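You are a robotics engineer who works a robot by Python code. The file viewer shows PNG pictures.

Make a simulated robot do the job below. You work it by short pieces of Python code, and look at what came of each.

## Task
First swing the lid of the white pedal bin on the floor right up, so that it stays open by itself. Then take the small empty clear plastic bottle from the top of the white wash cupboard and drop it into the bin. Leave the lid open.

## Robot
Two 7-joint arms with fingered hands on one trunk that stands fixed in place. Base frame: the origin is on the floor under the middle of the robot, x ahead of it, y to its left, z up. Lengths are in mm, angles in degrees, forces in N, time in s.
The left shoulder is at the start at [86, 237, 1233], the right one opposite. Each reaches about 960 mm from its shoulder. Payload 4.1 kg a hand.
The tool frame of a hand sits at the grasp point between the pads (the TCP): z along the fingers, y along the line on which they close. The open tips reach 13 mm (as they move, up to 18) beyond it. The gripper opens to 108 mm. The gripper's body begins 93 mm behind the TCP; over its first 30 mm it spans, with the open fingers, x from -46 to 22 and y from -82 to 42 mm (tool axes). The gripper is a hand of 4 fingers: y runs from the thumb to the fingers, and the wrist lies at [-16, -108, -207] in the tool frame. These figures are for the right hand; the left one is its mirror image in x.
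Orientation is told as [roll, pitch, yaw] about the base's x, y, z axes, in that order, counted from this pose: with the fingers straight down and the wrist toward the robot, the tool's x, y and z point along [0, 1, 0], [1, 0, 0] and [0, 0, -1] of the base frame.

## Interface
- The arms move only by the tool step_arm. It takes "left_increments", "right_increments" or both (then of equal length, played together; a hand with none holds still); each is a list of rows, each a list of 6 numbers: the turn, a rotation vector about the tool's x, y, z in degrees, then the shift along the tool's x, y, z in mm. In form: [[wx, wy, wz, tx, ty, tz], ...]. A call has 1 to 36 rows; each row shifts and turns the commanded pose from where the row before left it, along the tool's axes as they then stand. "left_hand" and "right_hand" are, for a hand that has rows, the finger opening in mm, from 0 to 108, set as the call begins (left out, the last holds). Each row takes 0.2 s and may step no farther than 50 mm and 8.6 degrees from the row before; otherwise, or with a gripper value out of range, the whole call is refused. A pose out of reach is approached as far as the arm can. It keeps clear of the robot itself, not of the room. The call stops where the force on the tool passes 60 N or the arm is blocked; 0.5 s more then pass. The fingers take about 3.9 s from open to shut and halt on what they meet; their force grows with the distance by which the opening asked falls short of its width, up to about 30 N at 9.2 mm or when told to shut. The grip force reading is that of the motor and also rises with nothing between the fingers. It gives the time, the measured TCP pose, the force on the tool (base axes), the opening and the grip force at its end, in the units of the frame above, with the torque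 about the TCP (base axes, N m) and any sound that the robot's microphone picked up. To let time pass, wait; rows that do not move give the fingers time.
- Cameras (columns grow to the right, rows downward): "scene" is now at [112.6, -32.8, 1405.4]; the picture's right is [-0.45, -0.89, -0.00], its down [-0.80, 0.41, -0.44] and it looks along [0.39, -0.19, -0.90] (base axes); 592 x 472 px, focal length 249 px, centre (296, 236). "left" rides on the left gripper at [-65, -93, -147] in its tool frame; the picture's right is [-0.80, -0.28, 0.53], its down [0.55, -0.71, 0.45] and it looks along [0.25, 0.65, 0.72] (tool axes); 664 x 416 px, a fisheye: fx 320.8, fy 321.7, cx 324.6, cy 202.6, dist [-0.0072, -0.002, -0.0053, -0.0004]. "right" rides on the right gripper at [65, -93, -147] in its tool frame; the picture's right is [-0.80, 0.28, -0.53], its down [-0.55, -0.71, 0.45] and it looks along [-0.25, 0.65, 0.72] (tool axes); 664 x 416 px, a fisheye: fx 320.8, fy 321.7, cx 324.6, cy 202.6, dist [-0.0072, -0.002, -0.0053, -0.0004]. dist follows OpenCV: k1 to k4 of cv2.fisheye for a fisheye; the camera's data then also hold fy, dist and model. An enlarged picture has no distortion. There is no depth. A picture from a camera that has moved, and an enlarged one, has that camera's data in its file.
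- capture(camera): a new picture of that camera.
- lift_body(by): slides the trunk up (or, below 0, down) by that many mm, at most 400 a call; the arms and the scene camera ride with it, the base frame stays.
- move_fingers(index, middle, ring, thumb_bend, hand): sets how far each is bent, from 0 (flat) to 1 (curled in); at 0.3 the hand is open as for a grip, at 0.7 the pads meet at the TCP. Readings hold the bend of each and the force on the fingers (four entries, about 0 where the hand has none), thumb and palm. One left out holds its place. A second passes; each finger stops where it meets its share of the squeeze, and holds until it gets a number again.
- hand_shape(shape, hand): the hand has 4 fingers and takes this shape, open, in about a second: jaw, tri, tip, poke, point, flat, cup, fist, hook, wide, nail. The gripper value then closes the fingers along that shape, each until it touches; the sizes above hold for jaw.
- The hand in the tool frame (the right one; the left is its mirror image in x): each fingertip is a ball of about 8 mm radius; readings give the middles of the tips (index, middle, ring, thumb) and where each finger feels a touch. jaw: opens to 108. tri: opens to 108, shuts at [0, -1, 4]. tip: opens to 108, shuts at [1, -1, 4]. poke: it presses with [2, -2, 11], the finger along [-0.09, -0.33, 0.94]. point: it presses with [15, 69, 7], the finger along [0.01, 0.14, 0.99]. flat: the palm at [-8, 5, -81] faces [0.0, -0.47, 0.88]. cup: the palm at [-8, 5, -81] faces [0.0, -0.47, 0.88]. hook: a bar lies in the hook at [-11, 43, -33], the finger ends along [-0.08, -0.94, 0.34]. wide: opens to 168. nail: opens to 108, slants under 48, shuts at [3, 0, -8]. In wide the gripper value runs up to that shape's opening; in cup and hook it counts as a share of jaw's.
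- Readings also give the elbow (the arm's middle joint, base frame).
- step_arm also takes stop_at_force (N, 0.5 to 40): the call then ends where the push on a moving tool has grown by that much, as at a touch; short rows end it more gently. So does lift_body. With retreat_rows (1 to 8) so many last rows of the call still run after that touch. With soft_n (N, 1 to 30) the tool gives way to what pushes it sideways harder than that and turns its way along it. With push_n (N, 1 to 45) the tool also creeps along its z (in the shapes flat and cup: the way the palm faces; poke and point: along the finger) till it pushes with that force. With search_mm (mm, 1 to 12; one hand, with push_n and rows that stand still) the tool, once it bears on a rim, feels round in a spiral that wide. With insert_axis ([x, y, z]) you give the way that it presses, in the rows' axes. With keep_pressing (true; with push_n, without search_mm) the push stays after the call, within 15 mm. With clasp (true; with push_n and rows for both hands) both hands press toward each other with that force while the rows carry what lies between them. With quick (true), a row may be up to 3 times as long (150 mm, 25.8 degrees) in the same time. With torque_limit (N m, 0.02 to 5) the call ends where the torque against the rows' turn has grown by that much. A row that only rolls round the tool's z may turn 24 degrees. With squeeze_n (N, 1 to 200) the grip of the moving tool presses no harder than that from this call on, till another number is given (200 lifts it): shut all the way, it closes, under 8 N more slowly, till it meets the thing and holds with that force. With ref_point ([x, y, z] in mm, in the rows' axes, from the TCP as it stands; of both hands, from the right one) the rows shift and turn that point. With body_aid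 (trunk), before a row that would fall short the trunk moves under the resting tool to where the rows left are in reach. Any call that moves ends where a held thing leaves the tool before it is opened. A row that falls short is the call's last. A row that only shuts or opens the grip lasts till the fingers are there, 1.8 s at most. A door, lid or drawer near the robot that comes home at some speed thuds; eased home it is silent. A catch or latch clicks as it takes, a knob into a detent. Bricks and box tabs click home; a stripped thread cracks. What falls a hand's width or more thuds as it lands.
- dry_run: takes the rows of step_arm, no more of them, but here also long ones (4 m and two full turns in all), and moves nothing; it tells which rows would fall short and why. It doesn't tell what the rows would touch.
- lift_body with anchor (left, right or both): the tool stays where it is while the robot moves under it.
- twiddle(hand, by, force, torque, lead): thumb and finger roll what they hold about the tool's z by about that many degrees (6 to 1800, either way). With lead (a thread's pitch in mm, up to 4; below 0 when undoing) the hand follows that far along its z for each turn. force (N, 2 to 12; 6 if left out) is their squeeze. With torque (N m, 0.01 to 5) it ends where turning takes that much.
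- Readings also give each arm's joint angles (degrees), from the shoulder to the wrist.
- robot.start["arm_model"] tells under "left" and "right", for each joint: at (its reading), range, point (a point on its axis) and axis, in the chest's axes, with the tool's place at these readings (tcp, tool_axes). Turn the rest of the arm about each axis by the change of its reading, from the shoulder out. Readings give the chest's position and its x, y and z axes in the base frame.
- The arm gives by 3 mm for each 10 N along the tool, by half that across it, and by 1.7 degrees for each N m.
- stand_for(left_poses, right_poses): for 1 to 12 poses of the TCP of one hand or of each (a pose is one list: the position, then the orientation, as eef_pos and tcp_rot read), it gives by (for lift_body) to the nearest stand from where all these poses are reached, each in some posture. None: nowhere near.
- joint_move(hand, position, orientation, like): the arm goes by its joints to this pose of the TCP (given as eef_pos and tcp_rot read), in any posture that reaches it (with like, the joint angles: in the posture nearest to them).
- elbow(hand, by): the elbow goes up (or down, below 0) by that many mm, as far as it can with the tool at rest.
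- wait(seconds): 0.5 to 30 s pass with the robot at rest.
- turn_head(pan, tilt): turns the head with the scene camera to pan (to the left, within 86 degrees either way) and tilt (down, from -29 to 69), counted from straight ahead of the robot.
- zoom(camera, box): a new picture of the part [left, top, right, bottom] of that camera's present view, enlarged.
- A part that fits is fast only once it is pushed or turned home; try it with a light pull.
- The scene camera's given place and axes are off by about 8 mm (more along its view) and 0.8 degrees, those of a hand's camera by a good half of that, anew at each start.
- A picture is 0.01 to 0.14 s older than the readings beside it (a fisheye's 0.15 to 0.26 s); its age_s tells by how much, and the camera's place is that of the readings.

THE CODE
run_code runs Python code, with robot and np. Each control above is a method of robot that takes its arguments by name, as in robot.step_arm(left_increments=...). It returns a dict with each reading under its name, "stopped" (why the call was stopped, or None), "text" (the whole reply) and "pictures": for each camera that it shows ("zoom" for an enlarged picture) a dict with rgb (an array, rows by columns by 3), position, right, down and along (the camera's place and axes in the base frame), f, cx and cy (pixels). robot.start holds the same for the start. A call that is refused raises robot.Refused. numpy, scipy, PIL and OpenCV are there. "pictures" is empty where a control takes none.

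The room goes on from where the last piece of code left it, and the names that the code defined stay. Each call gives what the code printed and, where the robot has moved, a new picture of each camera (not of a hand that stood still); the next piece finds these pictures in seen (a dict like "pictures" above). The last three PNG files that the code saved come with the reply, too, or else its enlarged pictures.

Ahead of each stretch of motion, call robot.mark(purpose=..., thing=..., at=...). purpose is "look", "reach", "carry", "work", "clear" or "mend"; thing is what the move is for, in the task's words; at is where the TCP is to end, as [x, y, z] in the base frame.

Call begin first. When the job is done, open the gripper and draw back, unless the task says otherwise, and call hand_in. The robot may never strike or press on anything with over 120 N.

Request:
begin()

```text
The code runs in /workdir/runs/start0.
t: 0.0
left_eef_pos: [555.9, -78.1, 908.4]
left_tcp_rot: [0.2, 0.2, 0.0]
left_contact_force: [-0.6, -0.7, 0.8]
left_wrist_torque: [0.01, 0.03, -0.02]
left_grip_width: 107.5
left_gripper_force: 0.1
left_shape: jaw
left_bend: [0.3, 0.3, 0.3, 0.3]
left_finger forces: [0.1, 0.0, 0.0, 0.1, 0.0, 0.1]
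left_fingertips: [[-8.9, 61.5, 4.5], [9.5, 61.4, 3.6], [28.7, 62.3, 0.4], [7.0, -61.2, 2.6]]
left_joint angles: [47.1, 10.4, -61.1, 109.4, 11.3, -107.1, 76.9]
left_elbow: [372.1, 241.1, 976.7]
right_eef_pos: [362.3, -483.8, 761.1]
right_tcp_rot: [0.0, 0.2, 0.0]
right_contact_force: [0.0, 0.1, -0.3]
right_wrist_torque: [-0.05, 0.01, 0.02]
right_grip_width: 108.1
right_gripper_force: 0.1
right_shape: jaw
right_bend: [0.3, 0.3, 0.3, 0.3]
right_finger forces: [0.0, 0.0, 0.0, 0.0, 0.0, 0.1]
right_fingertips: [[8.9, 60.8, 4.0], [-10.1, 61.8, 4.1], [-27.6, 62.1, 0.4], [-7.0, -60.8, 1.9]]
right_joint angles: [-33.2, 59.6, -7.7, 125.2, 22.6, -41.5, 37.6]
right_elbow: [-72.4, -555.9, 1059.5]
trunk travel left (down, up): [-733.0, 207.0]
chest position: [2.1, -2.4, 1225.5]
chest axes: [[1.0, -0.0004, -0.0023], [0.0004, 1.0, 0.0021], [0.0023, -0.0021, 1.0]]
head pan, tilt: [-26.7, 64.0]
at 0 s; pictures: scene, right, left
```

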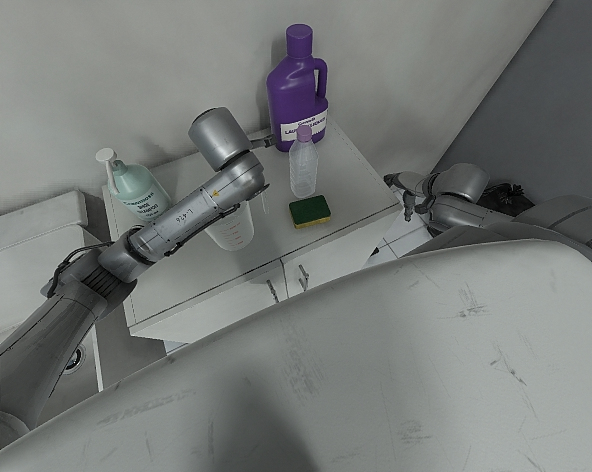

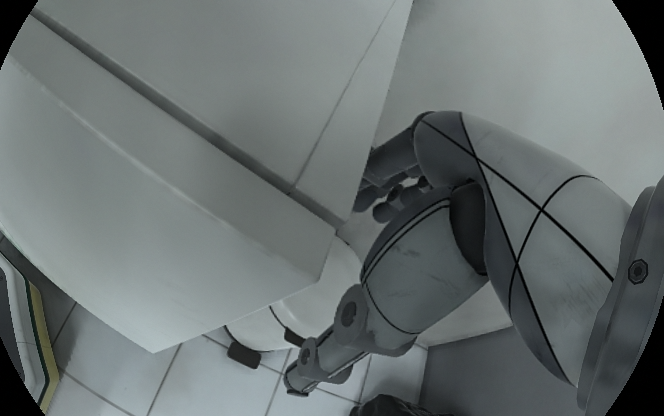

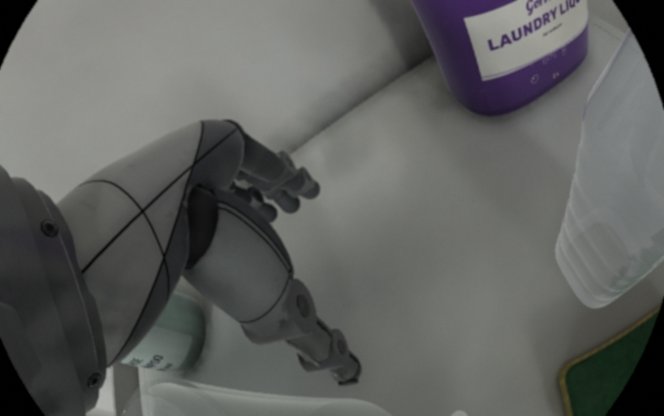

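```python
import json
print(robot.start.keys())
for k,v in robot.start['pictures'].items():
    print(k,{a:(b if a!='rgb' else b.shape) for a,b in v.items()})
print(robot.start['arm_model'])
from PIL import Image
for k,v in robot.start['pictures'].items():
    im=Image.fromarray(v['rgb']); im.resize((im.width*2,im.height*2),Image.LANCZOS).save(f'{k}0.png')
```

```text
dict_keys(['stopped', 'text', 't', 'left_eef_pos', 'left_tcp_rot', 'left_contact_force', 'left_wrist_torque', 'left_grip_width', 'left_gripper_force', 'left_shape', 'left_bend', 'left_finger forces', 'left_fingertips', 'left_joint angles', 'left_elbow', 'right_eef_pos', 'right_tcp_rot', 'right_contact_force', 'right_wrist_torque', 'right_grip_width', 'right_gripper_force', 'right_shape', 'right_bend', 'right_finger forces', 'right_fingertips', 'right_joint angles', 'right_elbow', 'trunk travel left (down, up)', 'chest position', 'chest axes', 'head pan, tilt', 'pictures', 'arm_model'])
scene {'position': array([ 112.6,  -32.8, 1405.4]), 'right': array([-4.494e-01, -8.933e-01, -8.000e-04]), 'down': array([-0.8042,  0.405 , -0.4351]), 'along': array([ 0.389 , -0.1949, -0.9004]), 'f': 249.0, 'cx': 296.0, 'cy': 236.0, 'age_s': 0.028, 'rgb': (472, 592, 3)}
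right {'position': array([ 267.3, -419.4,  910.2]), 'right': array([ 0.2839, -0.7977,  0.5319]), 'down': array([-0.706 , -0.5493, -0.4471]), 'along': array([ 0.6488, -0.2486, -0.7191]), 'f': 320.8, 'cx': 324.6, 'cy': 202.6, 'fy': 321.7, 'dist': array([-0.0072, -0.002 , -0.0053, -0.0004]), 'model': 'fisheye', 'age_s': 0.243, 'rgb': (416, 664, 3)}
left {'position': array([ 463.9, -144.5, 1057.4]), 'right': array([-0.2849, -0.7964, -0.5335]), 'down': array([-0.7059,  0.5508, -0.4452]), 'along': array([ 0.6485,  0.2497, -0.7191]), 'f': 320.8, 'cx': 324.6, 'cy': 202.6, 'fy': 321.7, 'dist': array([-0.0072, -0.002 , -0.0053, -0.0004]), 'model': 'fisheye', 'age_s': 0.227, 'rgb': (416, 664, 3)}
{'left': {'at': [47.09, 10.39, -61.15, 109.41, 11.33, -107.07, 76.86], 'range': [[-66.0, 170.0], [-23.0, 147.0], [-147.0, 147.0], [2.0, 144.0], [-164.0, 164.0], [-115.0, 115.0], [-172.0, 172.0]], 'point': [[67.2, 168.2, 0.1], [83.1, 239.7, 6.6], [166.8, 249.5, -71.4], [370.1, 242.3, -248.7], [394.0, 136.5, -228.5], [443.6, -57.3, -107.6], [476.8, -57.4, -151.4]], 'axis': [[0.0007, -0.9559, -0.2935], [0.6793, -0.215, 0.7017], [-0.7288, -0.0853, 0.6794], [-0.6365, -0.2812, -0.7182], [0.0043, 0.9299, -0.3678], [-0.7757, -0.2291, -0.5881], [-0.6046, 0.0022, 0.7966]], 'slides': [False, False, False, False, False, False, False], 'tcp': [552.5, -74.1, -314.2], 'tool_axes': [[-0.0001, 1.0, -0.0029], [1.0, 0.0001, 0.0034], [0.0034, -0.0029, -1.0]]}, 'right': {'at': [-33.17, 59.61, -7.74, 125.19, 22.55, -41.54, 37.61], 'range': [[-66.0, 170.0], [-23.0, 147.0], [-147.0, 147.0], [2.0, 144.0], [-164.0, 164.0], [-115.0, 115.0], [-172.0, 172.0]], 'point': [[67.2, -163.1, 0.8], [55.3, -235.7, 4.3], [9.0, -330.8, -40.5], [-74.3, -555.5, -164.6], [21.4, -535.7, -215.5], [248.6, -496.4, -254.1], [281.8, -496.5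, -298.0]], 'axis': [[-0.0007, -0.9547, 0.2975], [-0.8383, 0.1627, 0.5204], [-0.4029, -0.8279, -0.3902], [0.4769, -0.5538, 0.6826], [0.8706, 0.4045, -0.2801], [0.4868, -0.7906, 0.3715], [0.6044, -0.0021, -0.7967]], 'slides': [False, False, False, False, False, False, False], 'tcp': [357.5, -480.8, -460.8], 'tool_axes': [[-0.0008, 1.0, -0.0033], [1.0, 0.0008, 0.0032], [0.0032, -0.0033, -1.0]]}}
at 0 s; pictures: scene0.png, right0.png, left0.png
```

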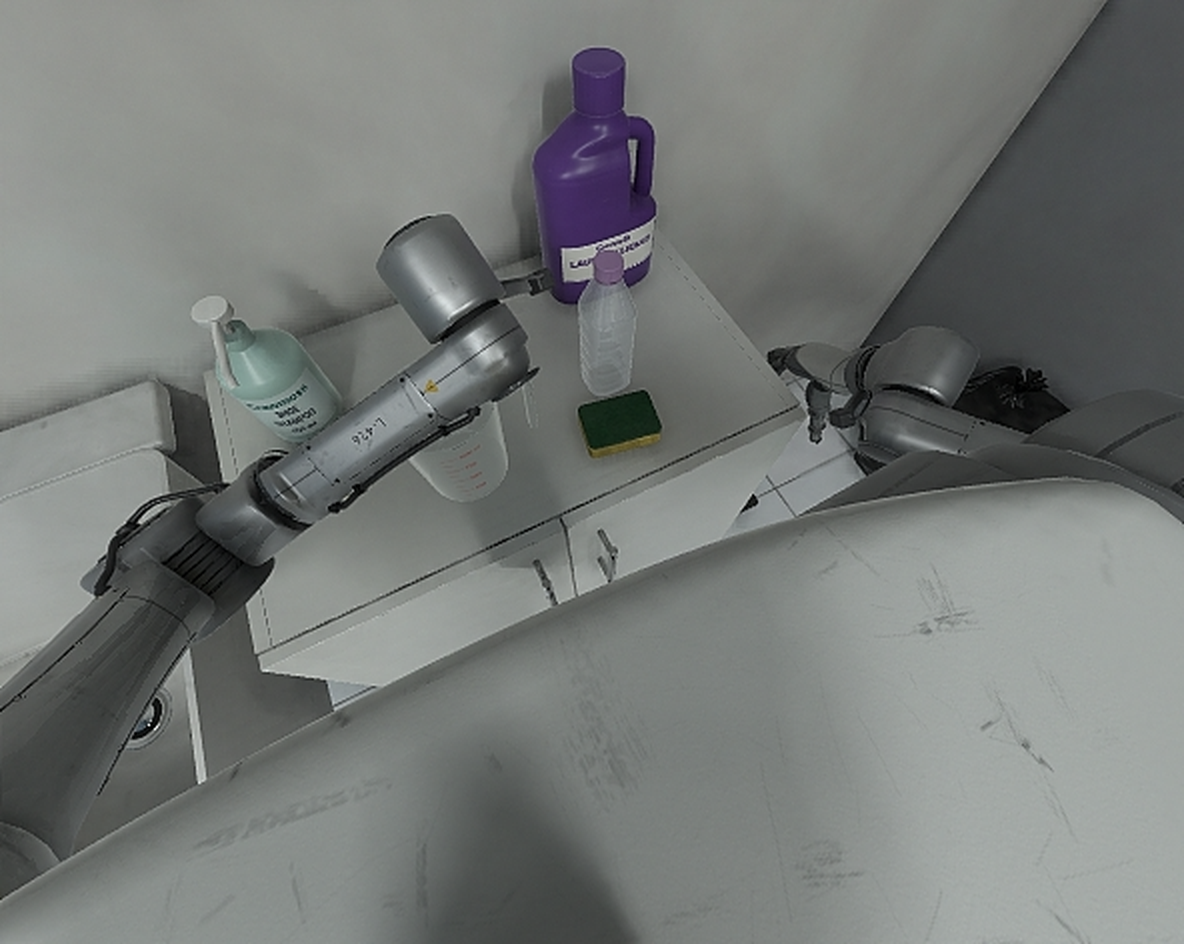

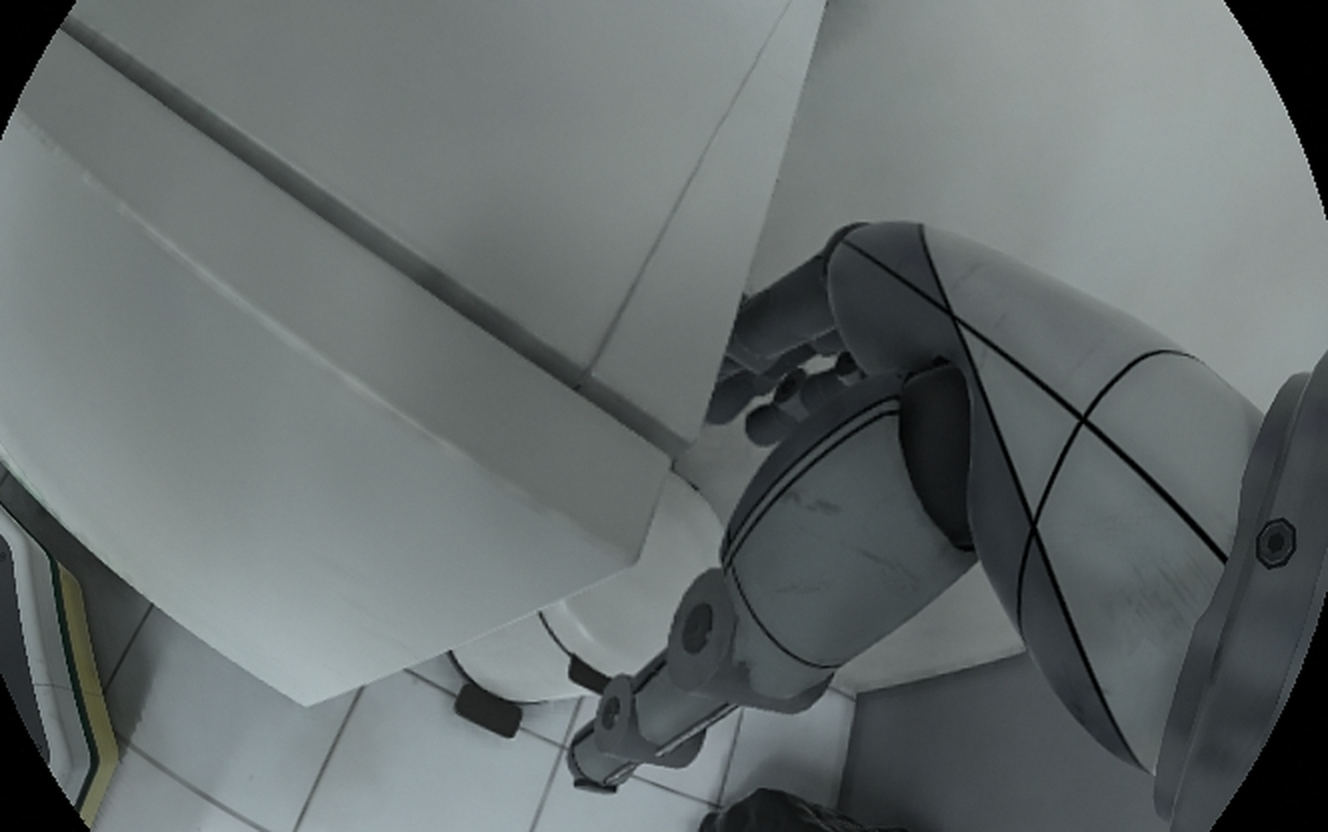

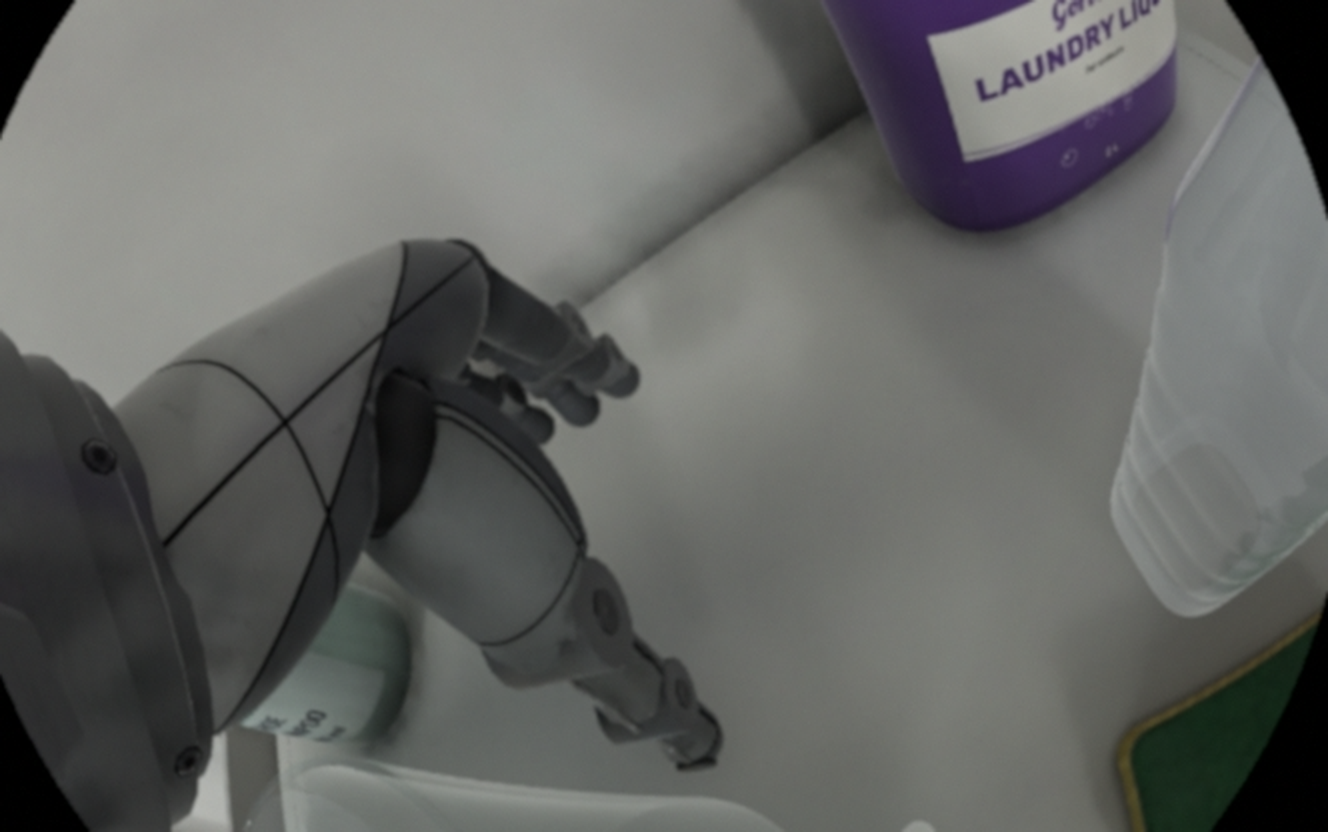

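```python
import cv2
from scipy.spatial.transform import Rotation as Rot
np.set_printoptions(precision=1,suppress=True)
def ray(p,u,v):
    if p.get('model')=='fisheye':
        K=np.array([[p['f'],0,p['cx']],[0,p['fy'],p['cy']],[0,0,1]])
        x=(u-p['cx'])/p['f']; y=(v-p['cy'])/p['fy']; td=np.hypot(x,y); k=p['dist']
        t=td
        for _ in range(20):
            t=td/(1+k[0]*t**2+k[1]*t**4+k[2]*t**6+k[3]*t**8)
        d=np.array([x/td*np.sin(t),y/td*np.sin(t),np.cos(t)]) if td>1e-9 else np.array([0,0,1.])
    else:
        d=np.array([(u-p['cx'])/p['f'],(v-p['cy'])/p.get('fy',p['f']),1.])
    w=d[0]*np.array(p['right'])+d[1]*np.array(p['down'])+d[2]*np.array(p['along'])
    return np.array(p['position'],float),w/np.linalg.norm(w)
def proj(p,X):
    X=np.array(X,float)-p['position']
    d=np.array([X@p['right'],X@p['down'],X@p['along']])
    if p.get('model')=='fisheye':
        r=np.hypot(d[0],d[1]); t=np.arctan2(r,d[2]); k=p['dist']
        td=t*(1+k[0]*t**2+k[1]*t**4+k[2]*t**6+k[3]*t**8)
        return np.array([p['cx']+p['f']*td*d[0]/r,p['cy']+p['fy']*td*d[1]/r])
    return np.array([p['cx']+p['f']*d[0]/d[2],p['cy']+p.get('fy',p['f'])*d[1]/d[2]])
def hit(p,u,v,z,ax=2):
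    o,d=ray(p,u,v); return o+d*(z-o[ax])/d[ax]
def tri(*obs):
    A=np.zeros((3,3));b=np.zeros(3);rs=[]
    for p,u,v in obs:
        o,d=ray(p,u,v);M=np.eye(3)-np.outer(d,d);A+=M;b+=M@o;rs.append((o,M))
    X=np.linalg.solve(A,b)
    return X,[round(float(np.linalg.norm(M@(X-o))),1) for o,M in rs]
S0=robot.start['pictures']['scene'];R0=robot.start['pictures']['right'];L0=robot.start['pictures']['left']
print('corner',tri((S0,401,202.5),(R0,346,224)))
print('pedal',hit(R0,244,355,20), hit(S0,375,251,20))
for z in (200,250,300,350): print('tab',z,hit(R0,294,338,z))
print('room corner',hit(R0,428,347,0))
print('cupboard bottom corner',hit(R0,152,353,0),hit(R0,152,353,100))
print('bag',hit(R0,380,398,0),hit(R0,380,398,200))
z1=robot.zoom(camera='right',box=[200,220,400,400])['pictures']['zoom']
z2=robot.zoom(camera='scene',box=[340,150,560,280])['pictures']['zoom']
z3=robot.zoom(camera='scene',box=[250,100,370,240])['pictures']['zoom']
for z in (z1,z2,z3): print({a:(b if a!='rgb' else b.shape) for a,b in z.items()})
```

```text
corner (array([ 315.1, -444.7,  853.7]), [1.5, 1.5])
pedal [ 426.9 -673.7   20. ] [ 408.5 -711.3   20. ]
tab 200 [ 487.6 -721.4  200. ]
tab 250 [ 472.1 -700.1  250. ]
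tab 300 [ 456.6 -678.9  300. ]
tab 350 [ 441.1 -657.6  350. ]
room corner [  747.3 -1403.      0. ]
cupboard bottom corner [ 307.9 -445.6    0. ] [ 303.5 -442.7  100. ]
bag [  470.1 -1201.1     0. ] [  425.5 -1029.3   200. ]
{'position': array([ 267.3, -419.4,  910.2]), 'right': array([ 0.3, -0.8,  0.5]), 'down': array([-0.7, -0.5, -0.4]), 'along': array([ 0.6, -0.2, -0.7]), 'f': 878.3, 'cx': 420.2, 'cy': -23.9, 'age_s': 0.243, 'rgb': (664, 664, 3)}
{'position': array([ 112.6,  -32.8, 1405.4]), 'right': array([-0.4, -0.9, -0. ]), 'down': array([-0.8,  0.4, -0.4]), 'along': array([ 0.4, -0.2, -0.9]), 'f': 670.1, 'cx': -118.4, 'cy': 292.5, 'age_s': 0.028, 'rgb': (472, 592, 3)}
{'position': array([ 112.6,  -32.8, 1405.4]), 'right': array([-0.4, -0.9, -0. ]), 'down': array([-0.8,  0.4, -0.4]), 'along': array([ 0.4, -0.2, -0.9]), 'f': 839.5, 'cx': 248.8, 'cy': 458.5, 'age_s': 0.028, 'rgb': (472, 592, 3)}
at 0 s; pictures: 002_zoom.png, 003_zoom.png, 004_zoom.png
```

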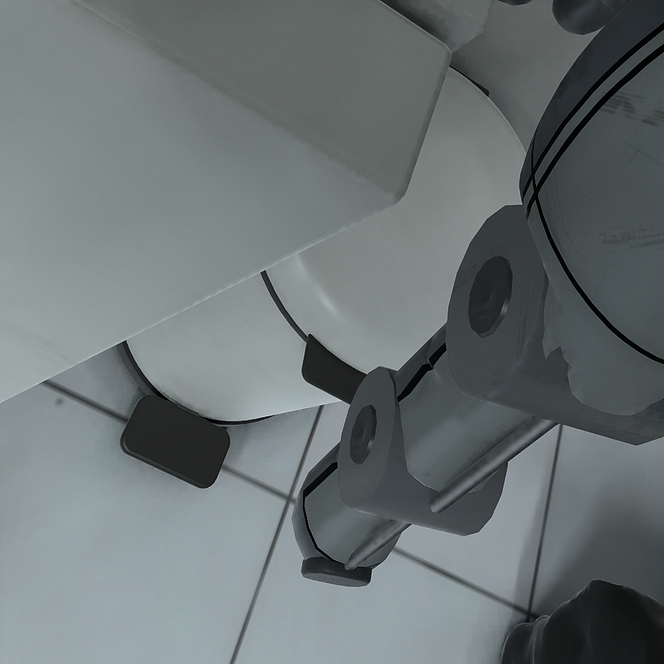

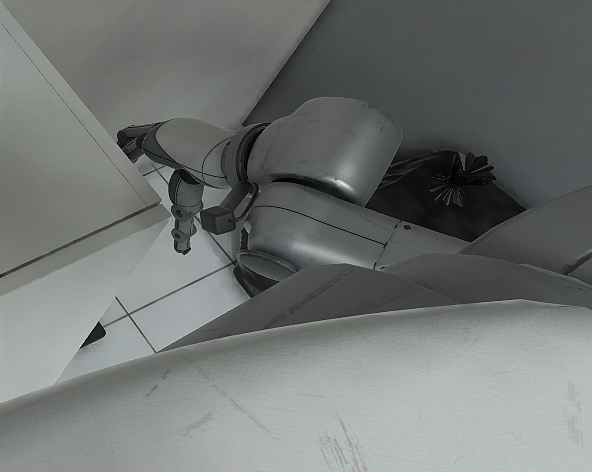

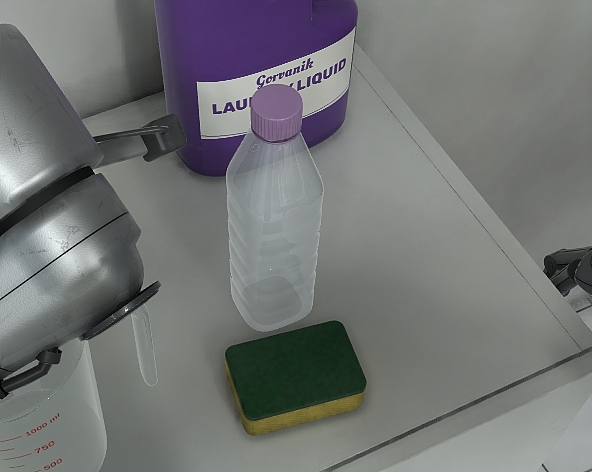

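```python
from scipy.optimize import least_squares
def circ(P):
    P=np.array(P)[:,:2];A=np.c_[2*P,np.ones(len(P))];s=np.linalg.lstsq(A,(P**2).sum(1),rcond=None)[0]
    return s[:2],np.sqrt(s[2]+s[0]**2+s[1]**2)
base=[(124,343),(134,372),(158,397),(230,424),(270,418)]
print('base',circ([hit(z1,*p,8) for p in base]))
rim=[(264,271),(277,301),(306,335),(365,372),(452,67),(487,95),(522,145)]
for z in (250,280,300,330,360,400): print(z,circ([hit(z1,*p,z) for p in rim]),[hit(z1,*p,z) for p in [(309,334),(303,378),(350,403),(487,92)]])
print('pedal',[hit(z1,*p,20) for p in [(143,394),(232,430),(209,490),(118,448)]])
for nm,p in dict(br=(357,45),fr=(588,350)).items(): print(nm,hit(z3,*p,850))
for nm,p in dict(bl=(103,186),fl=(128,327),fr=(401,202.5)).items(): print(nm,hit(S0,*p,850))
print('bottle base',[hit(z3,*p,850) for p in [(236,305),(258,331),(310,314),(272,300)]])
print('sponge',[hit(z3,*p,880) for p in [(225,349),(340,320),(367,390),(247,421)]])
print('laundry',[hit(z3,*p,850) for p in [(185,168),(220,177),(340,130)]])
z4=robot.zoom(camera='left',box=[464,0,664,416])['pictures']['zoom']
z5=robot.zoom(camera='right',box=[0,200,250,416])['pictures']['zoom']
z6=robot.zoom(camera='scene',box=[80,90,290,280])['pictures']['zoom']
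```

```text
base (array([ 574.4, -674.8]), np.float64(124.4334489262956))
250 (array([ 634.3, -715.1]), np.float64(153.46084867331246)) [array([ 488.9, -672.6,  250. ]), array([ 458.4, -680.6,  250. ]), array([ 458.1, -724.1,  250. ]), array([ 783.9, -761.1,  250. ])]
280 (array([ 617.6, -701.6]), np.float64(146.48746869724653)) [array([ 478.9, -661.1,  280. ]), array([ 449.7, -668.7,  280. ]), array([ 449.5, -710.3,  280. ]), array([ 760.5, -745.5,  280. ])]
300 (array([ 606.5, -692.7]), np.float64(141.83854871320148)) [array([ 472.1, -653.4,  300. ]), array([ 443.9, -660.8,  300. ]), array([ 443.7, -701. ,  300. ]), array([ 744.8, -735.2,  300. ])]
330 (array([ 589.8, -679.2]), np.float64(134.8651687371327)) [array([ 462.1, -641.9,  330. ]), array([ 435.2, -648.9,  330. ]), array([ 435. , -687.2,  330. ]), array([ 721.3, -719.7,  330. ])]
360 (array([ 573.2, -665.8]), np.float64(127.8917887610639)) [array([ 452. , -630.4,  360. ]), array([ 426.5, -637.1,  360. ]), array([ 426.3, -673.3,  360. ]), array([ 697.8, -704.1,  360. ])]
400 (array([ 550.9, -647.9]), np.float64(118.59394879297862)) [array([ 438.6, -615. ,  400. ]), array([ 415. , -621.2,  400. ]), array([ 414.8, -654.9,  400. ]), array([ 666.5, -683.4,  400. ])]
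pedal [array([ 448. , -628.4,   20. ]), array([ 453.9, -721.9,   20. ]), array([ 401.8, -723.1,   20. ]), array([ 401.2, -629.2,   20. ])]
br [ 701.2 -445.2  850. ]
fr [ 317.4 -432.8  850. ]
bl [727.1 251.7 850. ]
fl [321.5 258.7 850. ]
fr [ 315.5 -445.7  850. ]
bottle base [array([ 479.9, -205.6,  850. ]), array([ 449.6, -210. ,  850. ]), array([ 445.4, -254.6,  850. ]), array([ 471.3, -233.7,  850. ])]
sponge [array([ 428.1, -171.3,  880. ]), array([ 412.4, -260.3,  880. ]), array([ 350.3, -247.6,  880. ]), array([ 366.6, -158.7,  880. ])]
laundry [array([ 632.2, -230.7,  850. ]), array([ 608.8, -253.7,  850. ]), array([ 610.7, -375.4,  850. ])]
at 0 s; pictures: 005_zoom.png, 006_zoom.png, 007_zoom.png
```

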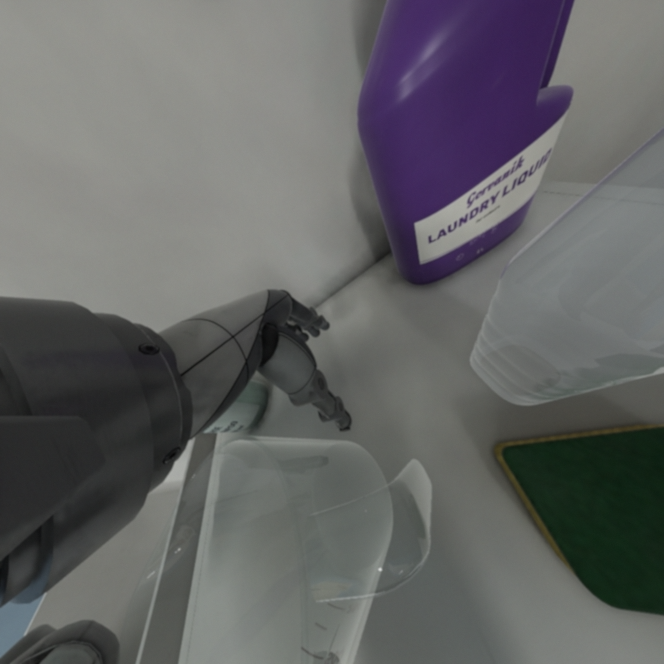

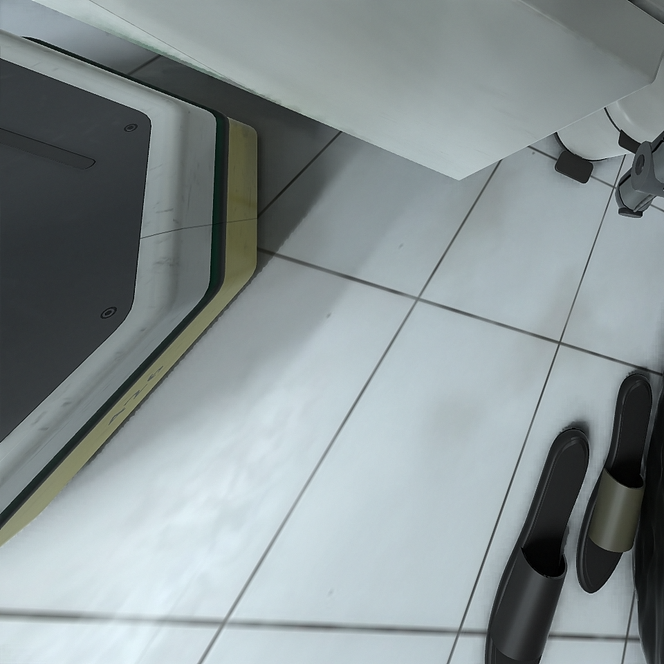

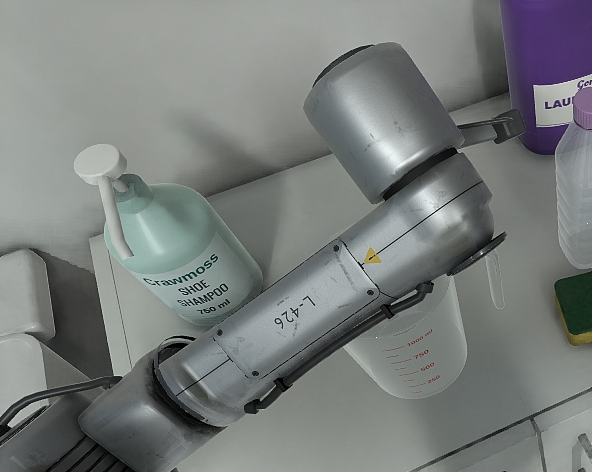

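```python
print('sponge corner',tri((z3,226,350),(z4,497,445)))
print('label corner',tri((z3,201,138),(z4,420,265)),tri((z3,197,82),(z4,414,222)))
robot.mark(purpose='look',thing='free room for the left arm beside the wash cupboard',at=[555.9,-78.1,908.4])
r=robot.turn_head(pan=50,tilt=52)
print(r['text'])
S1=r['pictures'].get('scene') or robot.capture(camera='scene')['pictures']['scene']
def save2(p,name,s=2):
    im=Image.fromarray(p['rgb']); im.resize((im.width*s,im.height*s),Image.LANCZOS).save(name)
save2(S1,'s1.png')
```

```text
sponge corner (array([ 441.6, -173.4,  856.4]), [4.4, 4.4])
label corner (array([ 695.3, -273.9,  813.3]), [0.6, 0.6]) (array([ 633.7, -244.5,  937. ]), [4.1, 4.1])
t: 1.9
left_eef_pos: [555.6, -77.8, 908.7]
left_tcp_rot: [0.2, 0.2, 0.0]
left_contact_force: [-0.3, -0.2, 0.0]
left_wrist_torque: [0.0, -0.02, 0.01]
left_grip_width: 107.5
left_gripper_force: 0.1
left_shape: jaw
left_bend: [0.3, 0.3, 0.3, 0.3]
left_finger forces: [0.0, 0.1, 0.1, 0.1, 0.0, 0.1]
left_fingertips: [[-8.9, 61.5, 4.5], [9.5, 61.4, 3.6], [28.7, 62.3, 0.4], [7.0, -61.2, 2.6]]
left_joint angles: [47.1, 10.4, -61.1, 109.4, 11.4, -107.2, 76.8]
left_elbow: [372.1, 241.1, 976.7]
right_eef_pos: [362.4, -483.8, 760.8]
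right_tcp_rot: [0.1, 0.2, 0.0]
right_contact_force: [0.4, -0.7, -0.3]
right_wrist_torque: [0.02, 0.04, 0.0]
right_grip_width: 108.1
right_gripper_force: 0.0
right_shape: jaw
right_bend: [0.3, 0.3, 0.3, 0.3]
right_finger forces: [0.1, 0.1, 0.0, 0.0, 0.0, 0.1]
right_fingertips: [[8.9, 60.8, 4.0], [-10.1, 61.8, 4.1], [-27.6, 62.1, 0.4], [-7.0, -60.8, 1.9]]
right_joint angles: [-33.2, 59.7, -7.8, 125.1, 22.7, -41.5, 37.6]
right_elbow: [-72.4, -555.9, 1059.5]
trunk travel left (down, up): [-733.0, 207.0]
chest position: [2.1, -2.4, 1225.5]
chest axes: [[1.0, 0.0, -0.0023], [0.0, 1.0, 0.002], [0.0023, -0.002, 1.0]]
head pan, tilt: [49.9, 51.9]
at 2 s; pictures: scene, s1.png
```

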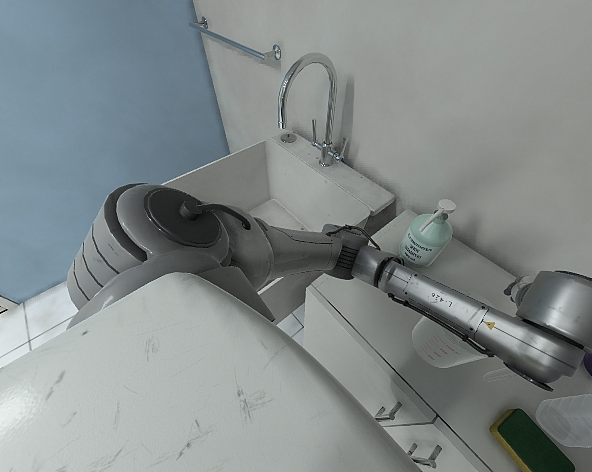

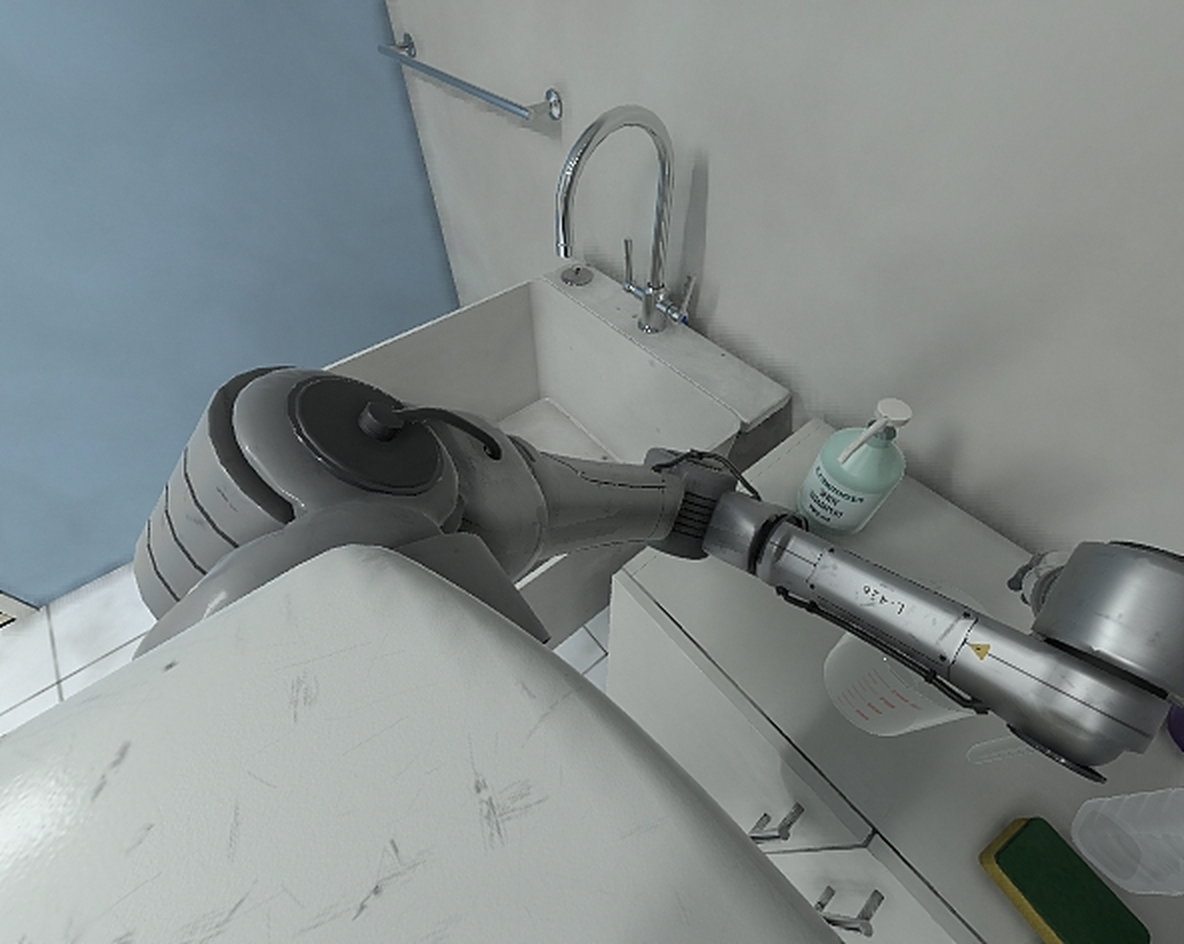

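```python
print(S1['position'])
print('fl corner',tri((S0,128,327),(S1,311,284)))
print('bl corner',tri((S0,103,186),(S1,407,209)))
print('pump',tri((S0,106,154),(S1,446.5,205)))
print('sponge',tri((z3,226,350),(z4,497,445),(S1,519,409)))
for nm,p in dict(a=(396,197),b=(285,130),c=(163,184),d=(258,292),tap=(326,163)).items(): print(nm,hit(S1,*p,870))
print('tap top',hit(S1,315,54,620,1),hit(S1,282,127,620,1))
print('jug base',hit(S0,234,238,850),hit(S1,440,345,850))
print('shampoo base',hit(S1,417,250,850))
Rdown=np.array([[0,1,0],[1,0,0],[0,0,-1.]]).T
def Rof(rpy): return Rot.from_euler('xyz',rpy,degrees=True).as_matrix()@Rdown
def rpyof(R): return Rot.from_matrix(R@Rdown.T).as_euler('xyz',degrees=True)
def rows_from(poses):
    rows=[]
    for (p0,Ra),(p1,Rb) in zip(poses[:-1],poses[1:]):
        w=Rot.from_matrix(Ra.T@Rb).as_rotvec(degrees=True); t=Ra.T@(np.array(p1)-np.array(p0))
        rows.append([float(x) for x in np.r_[w,t]])
    return rows
AM=robot.start['arm_model']
def fk(hand,q,chest):
    m=AM[hand];R=np.eye(3);t=np.zeros(3);pts=[]
    for i in range(7):
        p=np.array(m['point'][i]);a=np.array(m['axis'][i]);a=a/np.linalg.norm(a)
        pts.append(R@p+t+chest)
        Ri=Rot.from_rotvec(a*np.radians(q[i]-m['at'][i])).as_matrix()
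        t=R@(p-Ri@p)+t;R=R@Ri
    return R@np.array(m['tcp'])+t+chest,R@np.array(m['tool_axes']).T,np.array(pts)
pl=np.array(r['left_eef_pos']);Rl=Rof(r['left_tcp_rot'])
d=robot.dry_run(left_increments=rows_from([(pl,Rl),(pl+[0,0,230],Rl),(np.array([480,100,1250]),Rl)]))
print(d)
```

```text
[ 105.8   59.6 1421.3]
fl corner (array([326. , 264.5, 839.2]), [0.3, 0.3])
bl corner (array([773.9, 272.8, 809.9]), [1.7, 1.7])
pump (array([ 632.2,  151.1, 1012.6]), [1.3, 1.3])
sponge (array([ 440.6, -175. ,  860.5]), [2.5, 6.7, 4.6])
a [729.1 306.2 870. ]
b [712.9 856.6 870. ]
c [183.3 851.3 870. ]
d [203.5 319.8 870. ]
tap [684.  579.8 870. ]
tap top [ 640.7  620.  1203.1] [ 522.2  620.  1046.6]
jug base [416.5 -13.9 850. ] [437.8 -27.6 850. ]
shampoo base [618.3 147.9 850. ]
{'stopped': None, 'text': 'every row is in reach\nleft fingertips at the last pose, as now bent (base frame): [[540.0, 93.0, 1246.0], [540.0, 112.0, 1246.0], [541.0, 130.0, 1250.0], [418.0, 109.0, 1248.0]]', 'every row is in reach': '', 'left fingertips at the last pose, as now bent (base frame)': [[540.0, 93.0, 1246.0], [540.0, 112.0, 1246.0], [541.0, 130.0, 1250.0], [418.0, 109.0, 1248.0]], 'pictures': {}}
at 2 s; pictures: scene
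```

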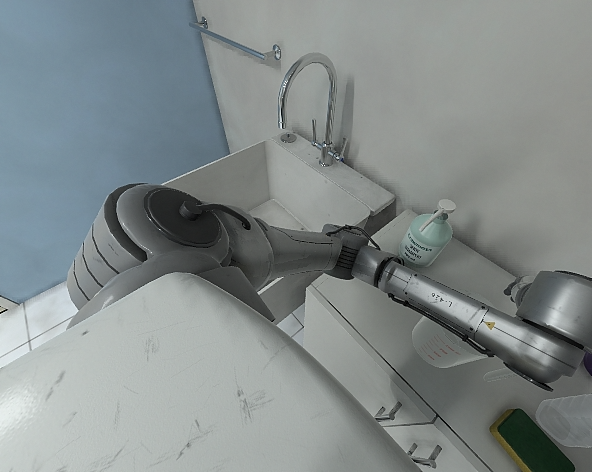

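```python
from scipy.interpolate import PchipInterpolator
from scipy.spatial.transform import Slerp
def path(wps,step=40,ang=7,n=None,ease=True):
    P=np.array([w[0] for w in wps],float);Rs=Rot.from_matrix([w[1] for w in wps])
    c=[max(np.linalg.norm(P[i+1]-P[i])/step,np.degrees((Rs[i].inv()*Rs[i+1]).magnitude())/ang,1e-3) for i in range(len(P)-1)]
    s=np.r_[0,np.cumsum(c)];f=PchipInterpolator(s,P);g=Slerp(s,Rs)
    N=n or int(np.ceil(s[-1]))+(2 if ease else 0)
    while True:
        v=np.ones(N)
        if ease and N>=4: v[0]=v[-1]=.35;v[1]=v[-2]=.7
        u=np.clip(np.r_[0,np.cumsum(v)]/v.sum()*s[-1],0,s[-1])
        poses=[(f(x),g(x).as_matrix()) for x in u];rows=np.array(rows_from(poses))
        if np.linalg.norm(rows[:,:3],axis=1).max()<8.5 and np.linalg.norm(rows[:,3:],axis=1).max()<49.5: return poses
        assert n is None,'too few rows'
        N+=1
def iksim(hand,q,poses,chest):
    q=np.array(q,float);lim=np.array(AM[hand]['range']);out=[]
    for p,R in poses:
        q0=q.copy()
        def res(x):
            a,B,_=fk(hand,x,chest)
            return np.r_[a-p,5*Rot.from_matrix(B@R.T).as_rotvec(degrees=True),0.05*(x-q0)]
        s=least_squares(res,np.clip(q,lim[:,0]+2.1,lim[:,1]-2.1),bounds=(lim[:,0]+2,lim[:,1]-2));q=s.x
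        pts=fk(hand,q,chest)[2];out.append((q.copy(),pts[3],pts[5],np.linalg.norm(s.fun[:6])))
    return out
chest=np.array(r['chest position'])
pr=np.array(r['right_eef_pos']);Rr=Rof(r['right_tcp_rot'])
LP=path([(pl,Rl),(pl+[0,0,130],Rl),([560,10,1270],Rof([0,-10,0]))],n=12)
for o in iksim('left',r['left_joint angles'],LP,chest)[::3]: print('L',o)
print(robot.dry_run(left_increments=rows_from(LP))['text'])
Rlid=Rof([0,-25,-15]);tipf=np.array([0,114,-21.])
ps=[np.array(t)-Rlid@tipf for t in ([400,-672,335],[440,-672,335],[520,-672,535],[740,-672,615])]
poses=[list(p)+[0,-25,-15] for p in ps]+[[472,-232,955,55,0,-8],[570,-672,430,45,0,-75]]
print(np.array(poses));print(robot.stand_for(right_poses=[[float(x) for x in p] for p in poses])['text'])
RP=path([(pr,Rr),([250,-640,640],Rlid)],n=12)
o=iksim('right',r['right_joint angles'],RP,chest)
for x in o[::4]: print('R',x)
for L in (220,260):
    o2=iksim('right',o[-1][0],[(p,Rlid) for p in ps],chest-[0,0,L])
    for x in o2: print(L,x)
```

```text
L (array([  47.2,   10.1,  -61.2,  108.6,   11.6, -107. ,   76.7]), array([372.6, 237.9, 977.3]), array([ 448.1,  -62.3, 1116.1]), np.float64(0.0006251280608294553))
L (array([  59. ,   14.1,  -60.7,  114.5,   25.4, -113. ,   84.4]), array([ 422.6,  244.2, 1047.2]), array([ 448.1,  -62.3, 1193.6]), np.float64(0.048139671662126335))
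L (array([  77.7,   23. ,  -61.5,  120.4,   46.2, -113. ,   96.6]), array([ 468.7,  264.9, 1181.9]), array([ 439.8,  -55.9, 1297.9]), np.float64(0.010579195246720009))
L (array([  88.5,   32.7,  -56.8,  124.8,   57.7, -113. ,   97.3]), array([ 467.2,  304.4, 1276. ]), array([ 425.8,  -15.5, 1393.2]), np.float64(0.004494064278120067))
L (array([  93. ,   39.9,  -51.7,  126.1,   63.4, -113. ,   93.6]), array([ 451.9,  340.9, 1321.9]), array([ 417.5,   26.2, 1455.1]), np.float64(0.0012262252220135272))
every row is in reach
left fingertips at the last pose, as now bent (base frame): [[620.0, 3.0, 1277.0], [620.0, 22.0, 1277.0], [620.0, 40.0, 1281.0], [499.0, 19.0, 1258.0]]
[[ 308.8 -647.6  267.8    0.   -25.   -15. ]
 [ 348.8 -647.6  267.8    0.   -25.   -15. ]
 [ 428.8 -647.6  467.8    0.   -25.   -15. ]
 [ 648.8 -647.6  547.8    0.   -25.   -15. ]
 [ 472.  -232.   955.    55.     0.    -8. ]
 [ 570.  -672.   430.    45.     0.   -75. ]]
by: -400.0
R (array([-32.3,  59.8,  -8.4, 124.4,  23.2, -41.5,  37.5]), array([ -67.7, -558.9, 1059.4]), array([ 254.9, -500.4,  968.1]), np.float64(0.0011546443688165715))
R (array([-39.3,  50.1,  -3.3, 116. ,  16.4, -27.1,  33.6]), array([-123.7, -515.1, 1034.9]), array([ 193.8, -534.5,  915.8]), np.float64(0.006574348896898588))
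R (array([-41.8,  39.3,   1.9, 101. ,  14.1,  -6.3,  27.7]), array([-157. , -461.1, 1002.1]), array([ 118.9, -576.8,  841.8]), np.float64(0.00708717349738323))
R (array([-39.8,  34.9,   3.7,  86.1,  16.7,  11. ,  23.9]), array([-152.9, -439.7,  979.5]), array([  66.5, -607.6,  781.9]), np.float64(0.0034110712926811167))
220 (array([-11.4,  31.5, -14.1,  36.8,  23. ,  34.4,  21.5]), array([  21.9, -432.9,  678. ]), array([ 125.3, -615. ,  409.8]), np.float64(0.19786560052949503))
220 (array([ -6.5,  31.3, -15.7,  33.2,  23.6,  33.3,  21.8]), array([  55.2, -431.9,  674.5]), array([ 165.3, -615.2,  409.6]), np.float64(0.01596818154057535))
220 (array([-22.1,  39.4,   2. ,  86.2,  11.8,  -6.5,  32.1]), array([ -42.4, -479. ,  726.7]), array([ 245.3, -615.2,  609.6]), np.float64(0.07814928786356587))
220 (array([  7.3,  45.5,  -8.2,  72.6,  19.6, -19.8,  31. ]), array([ 147.1, -507.5,  742.2]), array([ 465.3, -615.2,  689.6]), np.float64(0.03408754042079017))
260 (array([-19.8,  32.8,  -6.9,  55. ,  20. ,  23.8,  20.7]), array([ -32.9, -440.5,  654.8]), array([ 125.3, -615.1,  409.7]), np.float64(0.07011778789979291))
260 (array([-15.5,  32.8,  -7.5,  53. ,  20.2,  21.6,  20.5]), array([  -4.2, -442. ,  648.2]), array([ 165.3, -615.2,  409.6]), np.float64(0.0035938372394978026))
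260 (array([-24.8,  41.7,   4.3,  93.5,  14.6, -11.7,  31.8]), array([ -56.3, -490.3,  702.5]), array([ 245.3, -615.2,  609.6]), np.float64(0.056936587305969524))
260 (array([  6.3,  47.8,  -5.8,  79.1,  22. , -25.5,  30.3]), array([ 139.6, -519.5,  712.9]), array([ 465.3, -615.2,  689.6]), np.float64(0.03291299281400504))
at 2 s; pictures: scene
```

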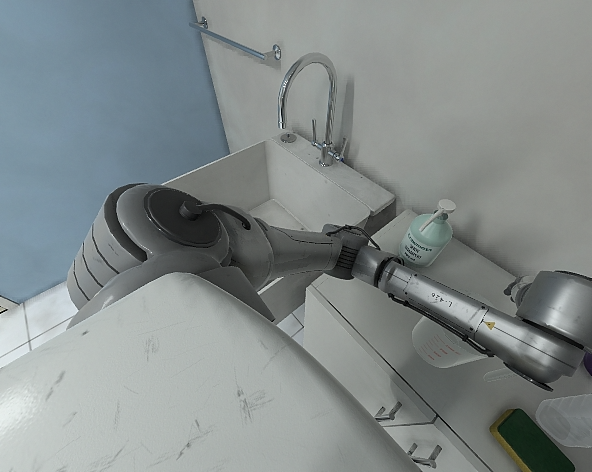

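```python
for p in poses+[[570,-672,470,45,0,-75],[570,-672,450,35,0,-75]]:
    print(np.array(p),robot.stand_for(right_poses=[[float(x) for x in p]])['text'])
for L in (220,260,300):
    o2=iksim('right',o[-1][0],path([(ps[-1],Rlid),([450,-600,900],Rof([20,0,-10])),([472,-380,1020],Rof([55,0,-8])),([472,-232,955],Rof([55,0,-8]))]),chest-[0,0,L])
    print(L,o2[-1])
    o3=iksim('right',o2[-1][0],path([([472,-232,1000],Rof([55,0,-8])),([472,-620,1000],Rof([55,0,-40])),([570,-672,430],Rof([50,0,-75]))]),chest-[0,0,L])
    print(L,o3[-1])
```

```text
[ 308.8 -647.6  267.8    0.   -25.   -15. ] by: -400.0
[ 348.8 -647.6  267.8    0.   -25.   -15. ] by: -400.0
[ 428.8 -647.6  467.8    0.   -25.   -15. ] by: -300.0
[ 648.8 -647.6  547.8    0.   -25.   -15. ] by: -400.0
[ 472 -232  955   55    0   -8] by: 0.0
[ 570 -672  430   45    0  -75] by: -400.0
[ 570 -672  470   45    0  -75] by: -400.0
[ 570 -672  450   35    0  -75] by: -400.0
220 (array([-64. , 107.3,  51. , 142. ,  32.2, -10.9, 130.2]), array([  80.8, -603.1, 1125.5]), array([ 341.9, -394.4, 1057.1]), np.float64(3.8779397988001065))
220 (array([  4. ,  27. ,  11.2,  55.9,   1.7, -10.4,  91.7]), array([ 128.7, -418.4,  671.7]), array([ 378.8, -611.1,  550.7]), np.float64(0.00993404408469879))
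260 (array([-64. , 106.7,  66.9, 142. ,  75.5, -18.6,  98.7]), array([  77.8, -601.3, 1092.2]), array([ 356.1, -401.6, 1063.4]), np.float64(14.236872306933885))
260 (array([  0.1,  30.7,   7.4,  65.3,  -0.4, -16.7,  99.9]), array([ 102.2, -438.9,  639.9]), array([ 378.8, -611.1,  550.7]), np.float64(0.008012423943909523))
300 (array([-64. , 105.4,  76.9, 142. ,  86.6, -25.1,  94.7]), array([  69.5, -601.3, 1054. ]), array([ 346.4, -397.4, 1063.2]), np.float64(6.072159529408021))
300 (array([ -3. ,  35.7,   3.7,  73.4,  -0.7, -22.2, 107.1]), array([  81.3, -465.1,  616. ]), array([ 378.8, -611.1,  550.7]), np.float64(0.006632832868871624))
at 2 s; pictures: scene
```

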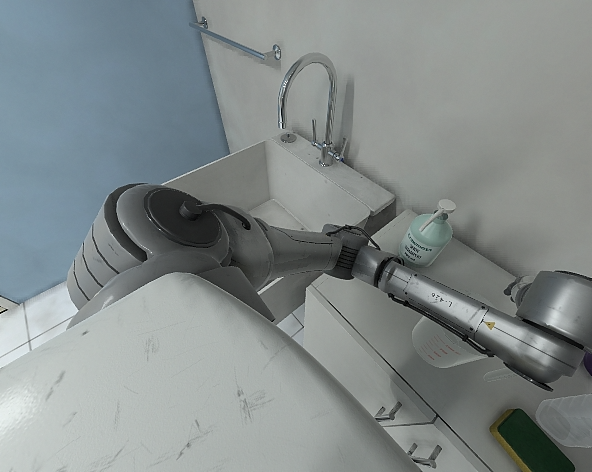

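```python
for L in (220,260,300):
    up=np.array([0,0,L])
    W=[(pr,Rr),(np.array([250,-640,640]),Rlid)]+[(p+up,Rlid) for p in ps]
    print(L,'lid',robot.dry_run(right_increments=rows_from(W))['text'])
    for g in ([55,0,0],[55,0,15],[70,0,10],[55,20,0]):
        Rg=Rof(g);pg=np.array([472,-232,955.])
        W2=W+[(np.array([520,-640,700])+up,Rlid),(np.array([480,-560,980])+up,Rg),(pg-100*Rg[:,2]+up,Rg),(pg+up,Rg),(pg+up+[0,0,50],Rg),(np.array([480,-620,1000])+up,Rof([55,0,-20])),(np.array([570,-672,440])+up,Rof([55,0,-70]))]
        print(L,g,robot.dry_run(right_increments=rows_from(W2))['text'].split('right fingertips')[0])
```

```text
220 lid every row is in reach
right fingertips at the last pose, as now bent (base frame): [[704.0, -653.0, 793.0], [700.0, -671.0, 793.0], [694.0, -688.0, 797.0], [592.0, -639.0, 743.0]]
220 [55, 0, 0] every row is in reach

220 [55, 0, 15] every row is in reach

220 [70, 0, 10] every row is in reach

220 [55, 20, 0] every row is in reach

260 lid every row is in reach
right fingertips at the last pose, as now bent (base frame): [[704.0, -653.0, 833.0], [700.0, -671.0, 833.0], [693.0, -688.0, 837.0], [592.0, -639.0, 783.0]]
260 [55, 0, 0] every row is in reach

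260 [55, 0, 15] every row is in reach

260 [70, 0, 10] every row is in reach

260 [55, 20, 0] every row is in reach

300 lid every row is in reach
right fingertips at the last pose, as now bent (base frame): [[704.0, -653.0, 873.0], [700.0, -671.0, 873.0], [693.0, -688.0, 877.0], [592.0, -639.0, 823.0]]
300 [55, 0, 0] every row is in reach

300 [55, 0, 15] every row is in reach

300 [70, 0, 10] every row is in reach

300 [55, 20, 0] every row is in reach
at 2 s; pictures: scene
```

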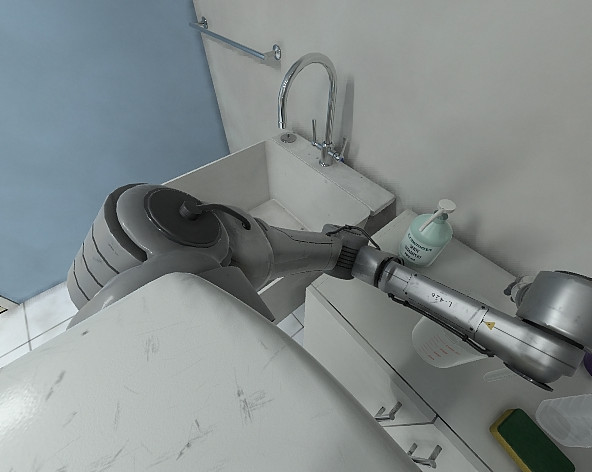

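```python
robot.mark(purpose='look',thing='white pedal bin and the room around it',at=[362.4,-483.8,760.8])
r=robot.turn_head(pan=-52,tilt=48)
S2=robot.capture(camera='scene')['pictures']['scene'];save2(S2,'s2.png');print(S2['position'])
print('slippers',hit(z5,572,430,0),hit(z5,490,660,0),hit(z5,640,375,0),'floor seen',hit(z5,200,660,0))
```

```text
[ 106.   -70.7 1426.8]
slippers [  17.1 -897.     0. ] [-201.7 -873.1    0. ] [  111.9 -1025.      0. ] floor seen [-205.2 -503.5    0. ]
at 4 s; pictures: scene, s2.png
```

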